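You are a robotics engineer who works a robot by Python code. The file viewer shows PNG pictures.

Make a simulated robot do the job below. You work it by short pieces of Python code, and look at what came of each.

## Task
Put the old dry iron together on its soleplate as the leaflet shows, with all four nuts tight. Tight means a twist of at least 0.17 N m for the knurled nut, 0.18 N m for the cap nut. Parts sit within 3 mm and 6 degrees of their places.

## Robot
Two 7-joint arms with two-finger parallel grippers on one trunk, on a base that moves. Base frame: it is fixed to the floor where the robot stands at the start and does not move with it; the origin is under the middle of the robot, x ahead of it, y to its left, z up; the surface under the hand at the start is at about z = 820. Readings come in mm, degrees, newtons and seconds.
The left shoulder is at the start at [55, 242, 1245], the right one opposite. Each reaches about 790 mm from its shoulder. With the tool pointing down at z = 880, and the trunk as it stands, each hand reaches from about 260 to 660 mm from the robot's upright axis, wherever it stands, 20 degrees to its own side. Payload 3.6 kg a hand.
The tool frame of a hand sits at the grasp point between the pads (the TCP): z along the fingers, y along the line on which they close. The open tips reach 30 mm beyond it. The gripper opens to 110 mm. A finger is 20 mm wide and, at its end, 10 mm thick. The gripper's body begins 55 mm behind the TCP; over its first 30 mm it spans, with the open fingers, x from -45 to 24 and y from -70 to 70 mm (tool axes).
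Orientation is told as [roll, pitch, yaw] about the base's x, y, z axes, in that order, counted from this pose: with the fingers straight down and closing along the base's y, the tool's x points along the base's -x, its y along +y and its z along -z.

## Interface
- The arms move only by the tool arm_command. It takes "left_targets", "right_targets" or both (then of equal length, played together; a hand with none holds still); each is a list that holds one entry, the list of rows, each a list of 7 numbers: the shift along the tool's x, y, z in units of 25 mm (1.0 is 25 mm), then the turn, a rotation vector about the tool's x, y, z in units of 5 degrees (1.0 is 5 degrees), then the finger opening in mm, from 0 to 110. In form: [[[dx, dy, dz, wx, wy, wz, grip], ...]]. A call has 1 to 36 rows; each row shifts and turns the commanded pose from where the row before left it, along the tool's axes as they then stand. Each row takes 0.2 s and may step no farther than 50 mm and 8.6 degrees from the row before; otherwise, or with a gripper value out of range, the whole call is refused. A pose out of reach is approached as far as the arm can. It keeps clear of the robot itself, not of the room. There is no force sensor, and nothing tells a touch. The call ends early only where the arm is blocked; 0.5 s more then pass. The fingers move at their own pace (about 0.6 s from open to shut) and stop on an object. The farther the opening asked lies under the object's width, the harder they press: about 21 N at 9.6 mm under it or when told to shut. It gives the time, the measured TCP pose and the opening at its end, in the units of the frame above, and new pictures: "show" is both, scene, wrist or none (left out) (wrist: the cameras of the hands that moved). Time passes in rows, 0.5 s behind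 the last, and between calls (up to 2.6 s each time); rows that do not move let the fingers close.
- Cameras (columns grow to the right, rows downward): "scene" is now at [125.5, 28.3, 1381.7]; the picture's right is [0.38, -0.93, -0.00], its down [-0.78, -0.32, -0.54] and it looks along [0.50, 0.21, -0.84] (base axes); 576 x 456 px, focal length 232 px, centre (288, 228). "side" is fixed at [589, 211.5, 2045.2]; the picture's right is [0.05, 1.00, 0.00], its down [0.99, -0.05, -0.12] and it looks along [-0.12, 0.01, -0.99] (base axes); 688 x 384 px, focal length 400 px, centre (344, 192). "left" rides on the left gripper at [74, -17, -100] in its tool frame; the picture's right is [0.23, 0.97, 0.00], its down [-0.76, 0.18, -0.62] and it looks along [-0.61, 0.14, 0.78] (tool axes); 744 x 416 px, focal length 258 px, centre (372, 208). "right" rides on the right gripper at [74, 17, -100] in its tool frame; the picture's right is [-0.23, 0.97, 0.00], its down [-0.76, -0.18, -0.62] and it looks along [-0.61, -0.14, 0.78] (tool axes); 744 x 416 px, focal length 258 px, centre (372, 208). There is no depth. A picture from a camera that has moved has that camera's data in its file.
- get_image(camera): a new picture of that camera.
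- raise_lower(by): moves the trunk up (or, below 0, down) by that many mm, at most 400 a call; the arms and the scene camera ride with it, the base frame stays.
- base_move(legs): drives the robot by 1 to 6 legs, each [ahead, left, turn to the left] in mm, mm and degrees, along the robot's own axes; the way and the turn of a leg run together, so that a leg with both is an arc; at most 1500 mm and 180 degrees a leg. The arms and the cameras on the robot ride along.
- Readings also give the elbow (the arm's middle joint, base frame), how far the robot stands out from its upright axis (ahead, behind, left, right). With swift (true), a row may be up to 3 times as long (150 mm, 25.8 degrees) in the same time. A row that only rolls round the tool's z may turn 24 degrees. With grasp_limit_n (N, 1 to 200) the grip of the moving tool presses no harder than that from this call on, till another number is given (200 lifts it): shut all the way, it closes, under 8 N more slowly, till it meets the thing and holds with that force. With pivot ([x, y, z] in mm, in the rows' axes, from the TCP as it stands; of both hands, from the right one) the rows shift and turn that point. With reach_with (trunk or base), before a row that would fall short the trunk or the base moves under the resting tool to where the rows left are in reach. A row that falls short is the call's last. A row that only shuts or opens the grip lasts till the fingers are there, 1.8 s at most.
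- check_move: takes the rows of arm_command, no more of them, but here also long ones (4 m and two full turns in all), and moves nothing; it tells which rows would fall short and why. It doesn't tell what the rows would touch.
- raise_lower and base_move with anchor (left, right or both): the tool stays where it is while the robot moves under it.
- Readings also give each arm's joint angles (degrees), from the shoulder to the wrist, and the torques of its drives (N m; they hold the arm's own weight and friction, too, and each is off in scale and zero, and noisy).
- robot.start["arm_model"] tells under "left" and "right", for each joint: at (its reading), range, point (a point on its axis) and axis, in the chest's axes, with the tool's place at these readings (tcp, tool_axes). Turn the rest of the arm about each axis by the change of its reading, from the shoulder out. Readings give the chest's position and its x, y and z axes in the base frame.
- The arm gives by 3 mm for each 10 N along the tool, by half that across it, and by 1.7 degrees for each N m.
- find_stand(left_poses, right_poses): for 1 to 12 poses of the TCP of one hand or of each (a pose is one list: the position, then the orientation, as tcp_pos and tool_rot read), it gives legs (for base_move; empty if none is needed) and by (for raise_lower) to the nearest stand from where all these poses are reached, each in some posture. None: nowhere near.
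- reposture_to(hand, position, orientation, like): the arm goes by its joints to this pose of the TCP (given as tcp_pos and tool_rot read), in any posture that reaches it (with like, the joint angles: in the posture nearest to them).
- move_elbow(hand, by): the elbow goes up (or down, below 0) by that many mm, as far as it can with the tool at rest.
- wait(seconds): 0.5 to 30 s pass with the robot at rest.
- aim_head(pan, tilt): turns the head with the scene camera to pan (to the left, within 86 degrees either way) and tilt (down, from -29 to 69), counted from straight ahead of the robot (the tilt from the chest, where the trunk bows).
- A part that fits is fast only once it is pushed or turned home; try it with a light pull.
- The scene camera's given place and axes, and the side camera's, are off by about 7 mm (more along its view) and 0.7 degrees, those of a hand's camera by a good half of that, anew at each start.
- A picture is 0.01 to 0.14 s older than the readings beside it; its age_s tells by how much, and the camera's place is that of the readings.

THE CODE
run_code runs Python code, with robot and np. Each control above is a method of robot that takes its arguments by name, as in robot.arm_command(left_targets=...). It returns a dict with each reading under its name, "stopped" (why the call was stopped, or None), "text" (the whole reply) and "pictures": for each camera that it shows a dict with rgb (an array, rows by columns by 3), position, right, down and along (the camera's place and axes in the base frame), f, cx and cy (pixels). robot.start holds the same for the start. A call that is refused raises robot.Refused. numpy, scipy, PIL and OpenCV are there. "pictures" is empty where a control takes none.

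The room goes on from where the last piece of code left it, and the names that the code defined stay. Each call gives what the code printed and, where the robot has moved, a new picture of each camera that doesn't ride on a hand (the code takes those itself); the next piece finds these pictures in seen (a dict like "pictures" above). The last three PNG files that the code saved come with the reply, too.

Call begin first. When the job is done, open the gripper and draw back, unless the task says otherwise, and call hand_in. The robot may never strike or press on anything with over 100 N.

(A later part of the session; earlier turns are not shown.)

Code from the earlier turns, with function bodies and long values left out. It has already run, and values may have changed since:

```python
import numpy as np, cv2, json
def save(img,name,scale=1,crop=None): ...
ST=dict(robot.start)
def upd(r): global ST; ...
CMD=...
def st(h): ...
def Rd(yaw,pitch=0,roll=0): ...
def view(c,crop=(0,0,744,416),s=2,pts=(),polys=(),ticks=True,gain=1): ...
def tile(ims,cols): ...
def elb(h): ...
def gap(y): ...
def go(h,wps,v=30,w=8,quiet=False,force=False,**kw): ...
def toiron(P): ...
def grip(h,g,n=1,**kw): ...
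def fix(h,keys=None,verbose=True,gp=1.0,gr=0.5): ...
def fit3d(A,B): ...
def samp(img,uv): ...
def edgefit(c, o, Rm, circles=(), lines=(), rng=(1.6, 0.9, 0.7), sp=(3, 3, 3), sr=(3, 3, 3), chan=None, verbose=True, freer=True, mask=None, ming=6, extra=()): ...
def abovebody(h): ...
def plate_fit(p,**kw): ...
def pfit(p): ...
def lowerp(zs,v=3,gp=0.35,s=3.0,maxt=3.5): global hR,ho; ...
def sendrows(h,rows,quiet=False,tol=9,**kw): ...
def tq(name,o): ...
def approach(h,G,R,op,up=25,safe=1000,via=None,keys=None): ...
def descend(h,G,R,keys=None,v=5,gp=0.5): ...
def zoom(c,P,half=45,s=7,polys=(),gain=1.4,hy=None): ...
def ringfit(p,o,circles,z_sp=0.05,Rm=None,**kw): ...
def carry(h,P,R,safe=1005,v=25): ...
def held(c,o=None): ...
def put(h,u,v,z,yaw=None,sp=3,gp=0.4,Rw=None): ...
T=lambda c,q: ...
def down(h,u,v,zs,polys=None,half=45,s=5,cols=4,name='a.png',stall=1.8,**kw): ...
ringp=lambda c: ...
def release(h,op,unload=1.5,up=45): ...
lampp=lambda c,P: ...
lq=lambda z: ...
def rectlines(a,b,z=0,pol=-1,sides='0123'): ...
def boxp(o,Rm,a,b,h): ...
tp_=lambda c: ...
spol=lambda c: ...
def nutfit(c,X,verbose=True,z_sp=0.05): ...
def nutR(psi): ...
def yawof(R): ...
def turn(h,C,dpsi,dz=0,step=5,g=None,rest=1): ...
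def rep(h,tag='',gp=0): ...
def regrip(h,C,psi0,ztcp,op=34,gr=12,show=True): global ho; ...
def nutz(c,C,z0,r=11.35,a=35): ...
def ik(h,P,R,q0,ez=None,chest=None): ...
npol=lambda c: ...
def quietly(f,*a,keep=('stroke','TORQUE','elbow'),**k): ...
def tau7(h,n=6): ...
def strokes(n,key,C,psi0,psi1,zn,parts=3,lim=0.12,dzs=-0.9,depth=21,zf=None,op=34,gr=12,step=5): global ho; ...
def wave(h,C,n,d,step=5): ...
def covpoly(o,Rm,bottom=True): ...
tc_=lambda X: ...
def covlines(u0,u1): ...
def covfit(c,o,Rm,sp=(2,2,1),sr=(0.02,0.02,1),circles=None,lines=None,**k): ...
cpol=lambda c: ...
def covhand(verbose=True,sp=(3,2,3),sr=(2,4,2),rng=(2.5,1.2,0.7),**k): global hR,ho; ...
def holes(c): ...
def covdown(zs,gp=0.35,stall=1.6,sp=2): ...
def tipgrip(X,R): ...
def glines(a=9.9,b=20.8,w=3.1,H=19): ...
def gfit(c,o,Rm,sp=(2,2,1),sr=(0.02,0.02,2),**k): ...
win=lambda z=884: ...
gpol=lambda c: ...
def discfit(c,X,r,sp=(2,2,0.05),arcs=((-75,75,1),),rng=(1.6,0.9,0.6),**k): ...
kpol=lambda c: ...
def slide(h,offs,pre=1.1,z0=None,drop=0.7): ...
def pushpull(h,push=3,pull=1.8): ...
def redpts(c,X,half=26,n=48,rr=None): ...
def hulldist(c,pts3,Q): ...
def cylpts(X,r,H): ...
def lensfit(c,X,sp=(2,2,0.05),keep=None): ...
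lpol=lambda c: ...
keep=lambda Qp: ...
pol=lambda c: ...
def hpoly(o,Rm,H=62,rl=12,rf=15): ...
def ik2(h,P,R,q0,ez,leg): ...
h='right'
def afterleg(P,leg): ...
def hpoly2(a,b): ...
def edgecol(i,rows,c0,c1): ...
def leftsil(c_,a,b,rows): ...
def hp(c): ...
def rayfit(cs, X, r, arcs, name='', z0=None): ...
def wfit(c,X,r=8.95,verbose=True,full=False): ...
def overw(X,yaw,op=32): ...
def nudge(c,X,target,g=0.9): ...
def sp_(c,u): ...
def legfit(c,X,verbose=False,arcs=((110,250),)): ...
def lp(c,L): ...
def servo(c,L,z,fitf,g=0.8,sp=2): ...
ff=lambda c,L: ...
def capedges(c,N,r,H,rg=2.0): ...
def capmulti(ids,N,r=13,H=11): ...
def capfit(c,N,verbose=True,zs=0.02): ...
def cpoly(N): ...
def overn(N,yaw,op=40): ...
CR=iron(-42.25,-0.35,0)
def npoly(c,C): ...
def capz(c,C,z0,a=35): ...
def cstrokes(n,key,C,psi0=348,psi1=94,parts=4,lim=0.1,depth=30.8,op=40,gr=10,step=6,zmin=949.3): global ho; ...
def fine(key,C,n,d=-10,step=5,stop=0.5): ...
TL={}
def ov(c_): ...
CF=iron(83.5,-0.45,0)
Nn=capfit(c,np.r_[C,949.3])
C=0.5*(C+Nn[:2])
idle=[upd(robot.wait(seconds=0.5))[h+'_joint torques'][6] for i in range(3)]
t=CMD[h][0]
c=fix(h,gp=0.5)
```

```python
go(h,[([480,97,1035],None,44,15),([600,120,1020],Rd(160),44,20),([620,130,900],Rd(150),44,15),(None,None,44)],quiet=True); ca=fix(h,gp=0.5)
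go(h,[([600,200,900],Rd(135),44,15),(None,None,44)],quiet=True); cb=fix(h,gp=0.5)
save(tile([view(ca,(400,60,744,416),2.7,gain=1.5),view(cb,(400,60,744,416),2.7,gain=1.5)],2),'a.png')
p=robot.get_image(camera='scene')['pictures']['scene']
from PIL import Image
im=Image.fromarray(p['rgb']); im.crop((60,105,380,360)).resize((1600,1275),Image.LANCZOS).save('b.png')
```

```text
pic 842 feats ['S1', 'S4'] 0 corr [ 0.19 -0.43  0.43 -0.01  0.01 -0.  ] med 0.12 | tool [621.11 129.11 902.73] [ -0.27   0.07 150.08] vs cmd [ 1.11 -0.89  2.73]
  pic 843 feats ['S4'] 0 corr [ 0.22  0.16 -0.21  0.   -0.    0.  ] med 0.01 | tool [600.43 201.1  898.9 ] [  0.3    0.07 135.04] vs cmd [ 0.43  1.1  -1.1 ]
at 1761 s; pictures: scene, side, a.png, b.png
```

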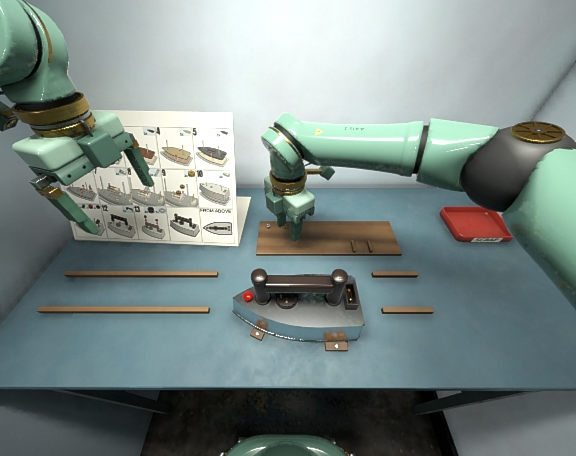

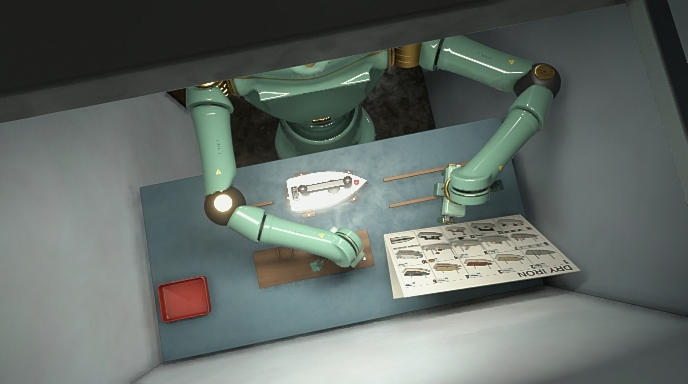

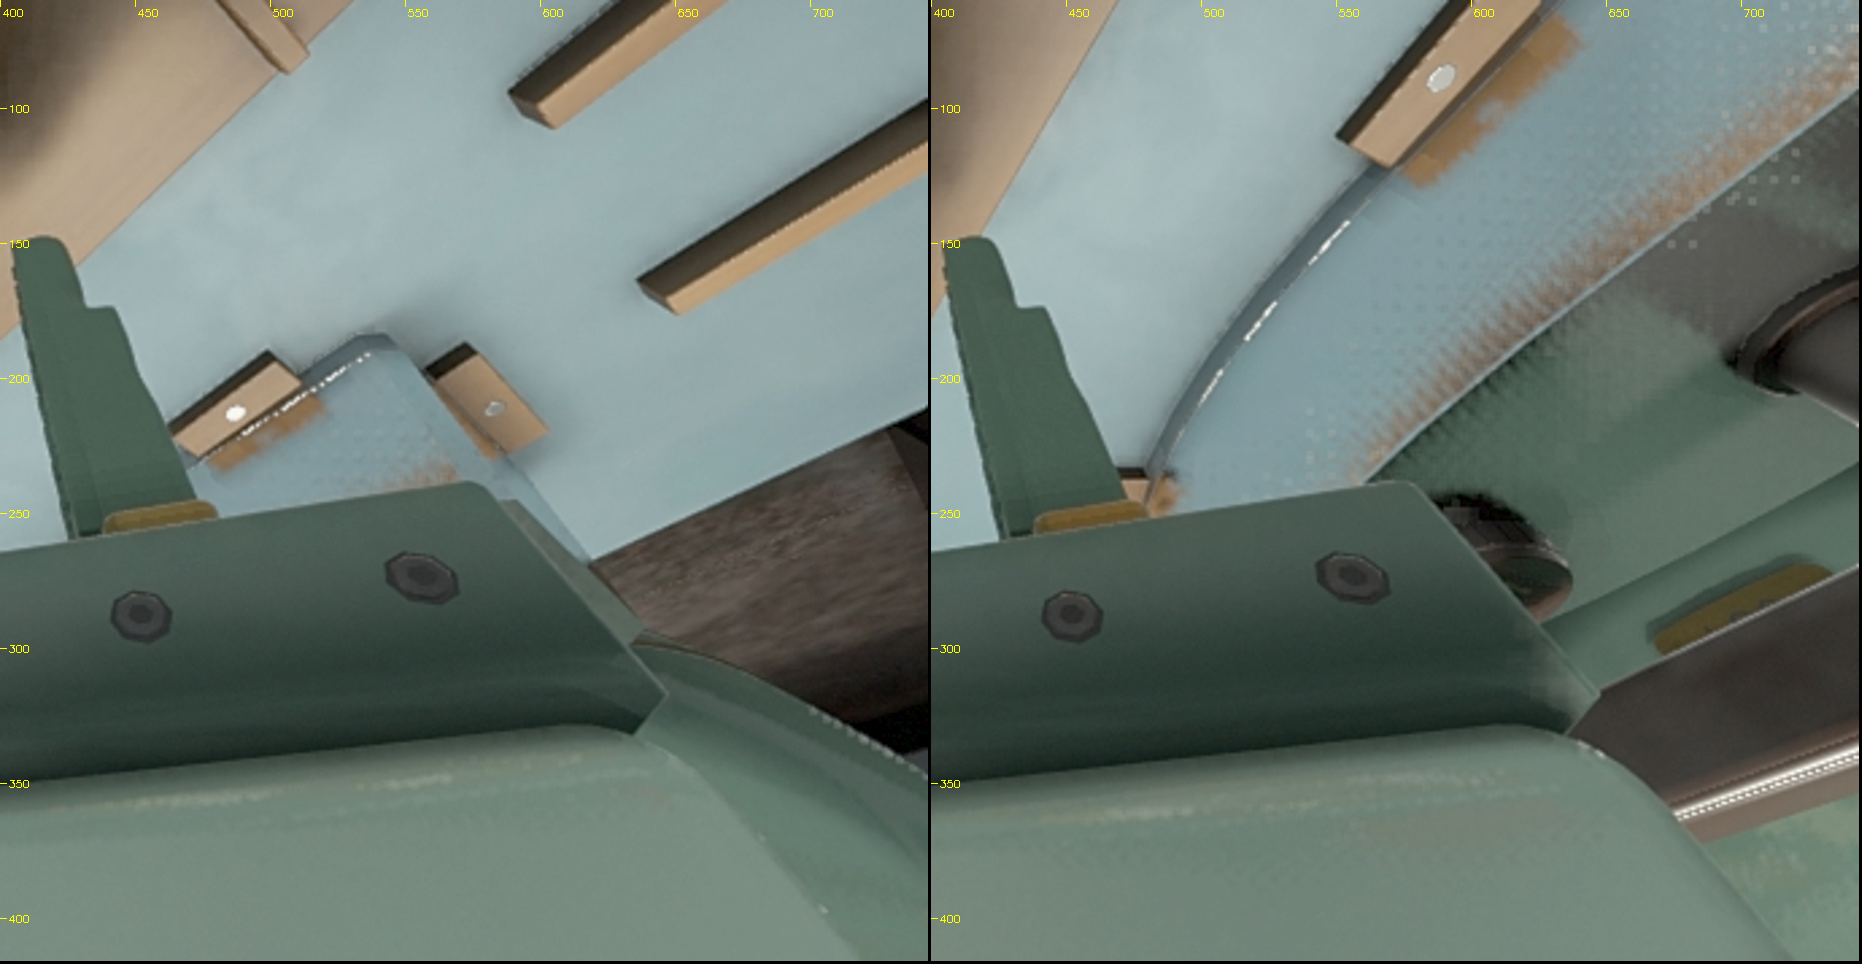

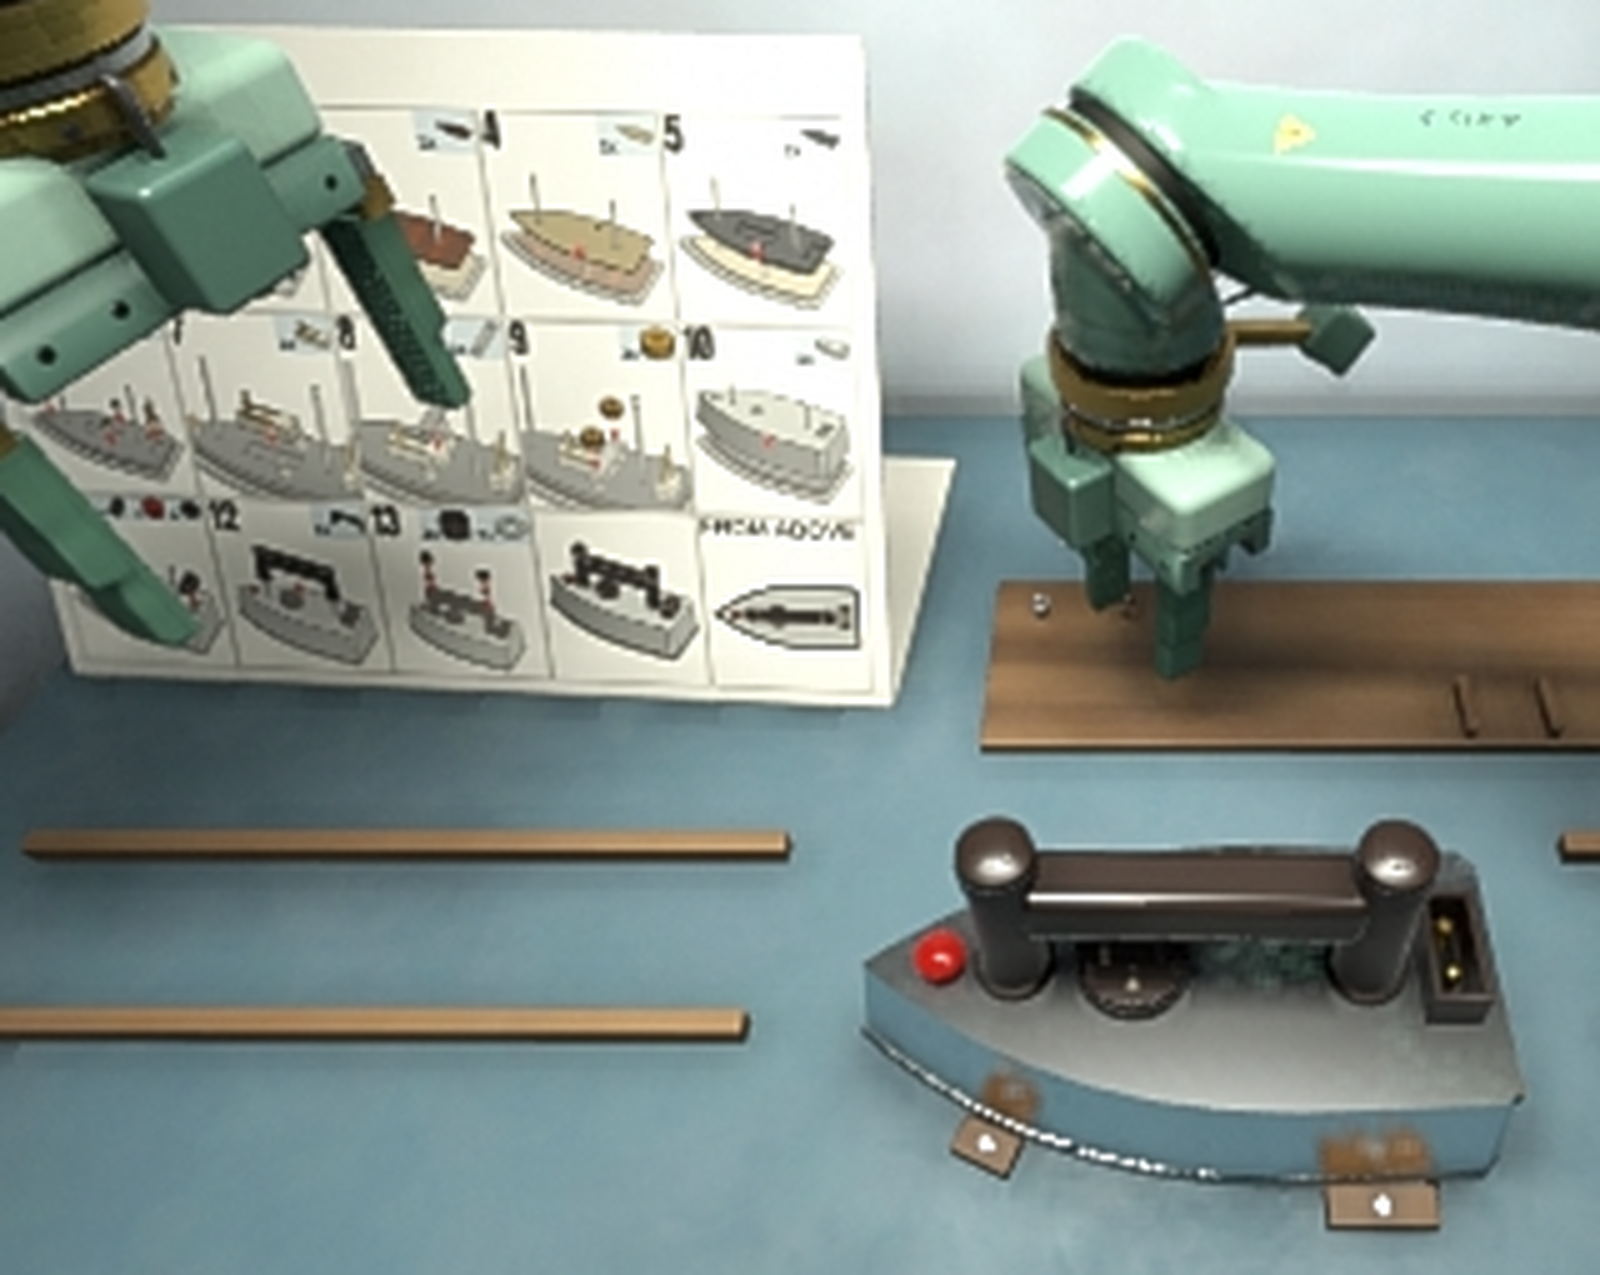

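```python
go(h,[([600,200,960],None,44,12),([570,205,985],Rd(105),44,12),(None,None,44)],quiet=True); ca=fix(h,gp=0.5)
def sidez(c_,C_): return zoom(c_,np.r_[C_[:2],950],40,10,gain=1.8,polys=[]),zoom(c_,np.r_[C_[:2],950],40,10,gain=1.8,polys=cpoly(np.r_[C_[:2],949.3]))
save(view(ca,(372,0,744,416),2.6,gain=1.5,polys=cpoly(np.r_[CR[:2],949.3])+cpoly(np.r_[CF[:2],949.3])),'a.png')
go(h,[([580,150,1040],Rd(115),44,15),([590,0,1070],Rd(120),110,20),(None,None,110)],quiet=True); st(h); print(elb(h),gap(elb(h)[1]))
upd(robot.wait(seconds=3)); st('left')
p=robot.get_image(camera='scene')['pictures']['scene']; s0=robot.start['pictures']
q=robot.get_image(camera='side')['pictures']['side']
Image.fromarray(np.vstack([s0['side']['rgb'],q['rgb']])).resize((1238,1382),Image.LANCZOS).save('b.png')
```

```text
pic 844 feats ['S3'] 0 corr [ 0.38 -0.13 -0.2  -0.   -0.01  0.  ] med 0.02 | tool [569.48 204.63 985.63] [  0.01   0.02 104.71] vs cmd [-0.52 -0.37  0.63]
right t1767.3 pos [ 589.    -0.5 1070.1] rot [ -0.4  -0.2 120.1] open 110.2 | err [-1.  -0.5  0.1] [ 0.37 -0.25  0.1 ] | q [ 126   41  -99   98 -110  115   85] 
[ 398.48 -304.95 1230.2 ] 187.04761335794814
left t1770.3 pos [ 486.5  464.  1047.6] rot [  0.1  -0.4 -99.7] open 109.8 | err [-0.2  0.6  0.8] [0. 0. 0.] | q [ 121   56  -95  108  145 -120  -14]
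at 1770 s; pictures: scene, side, a.png, b.png
```

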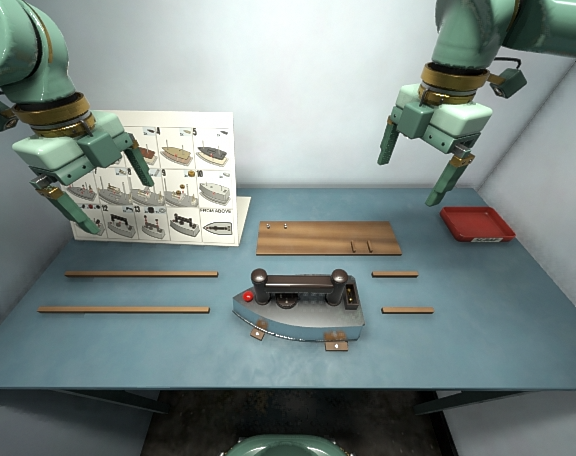

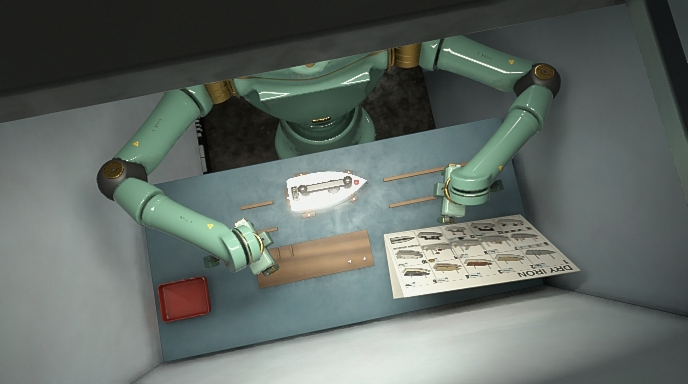

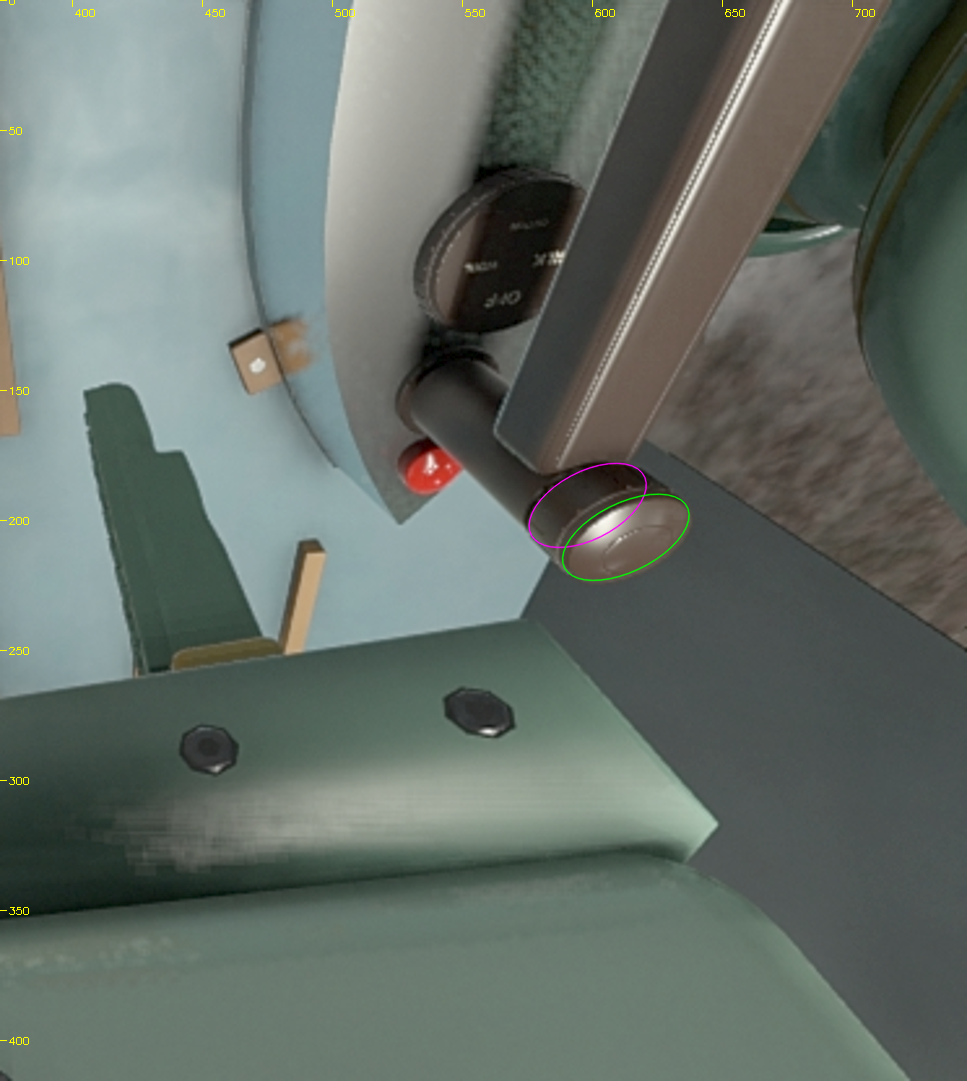

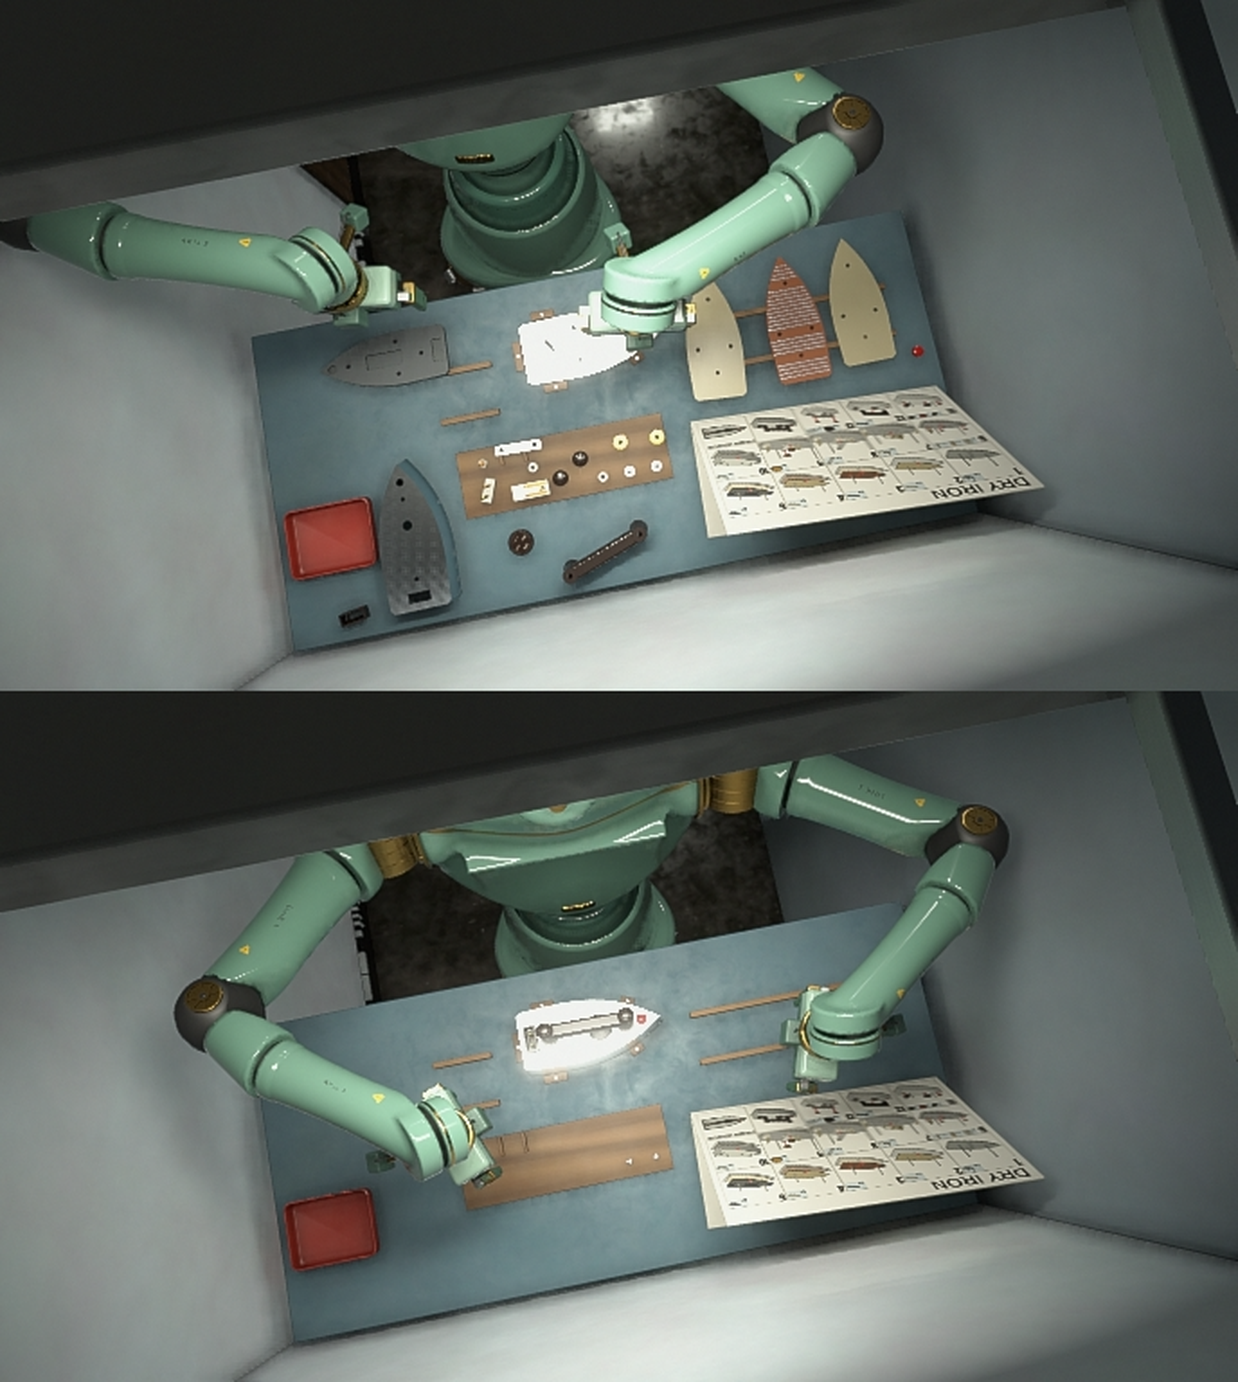

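Request:
hand_in()

```text
Handed in.
```

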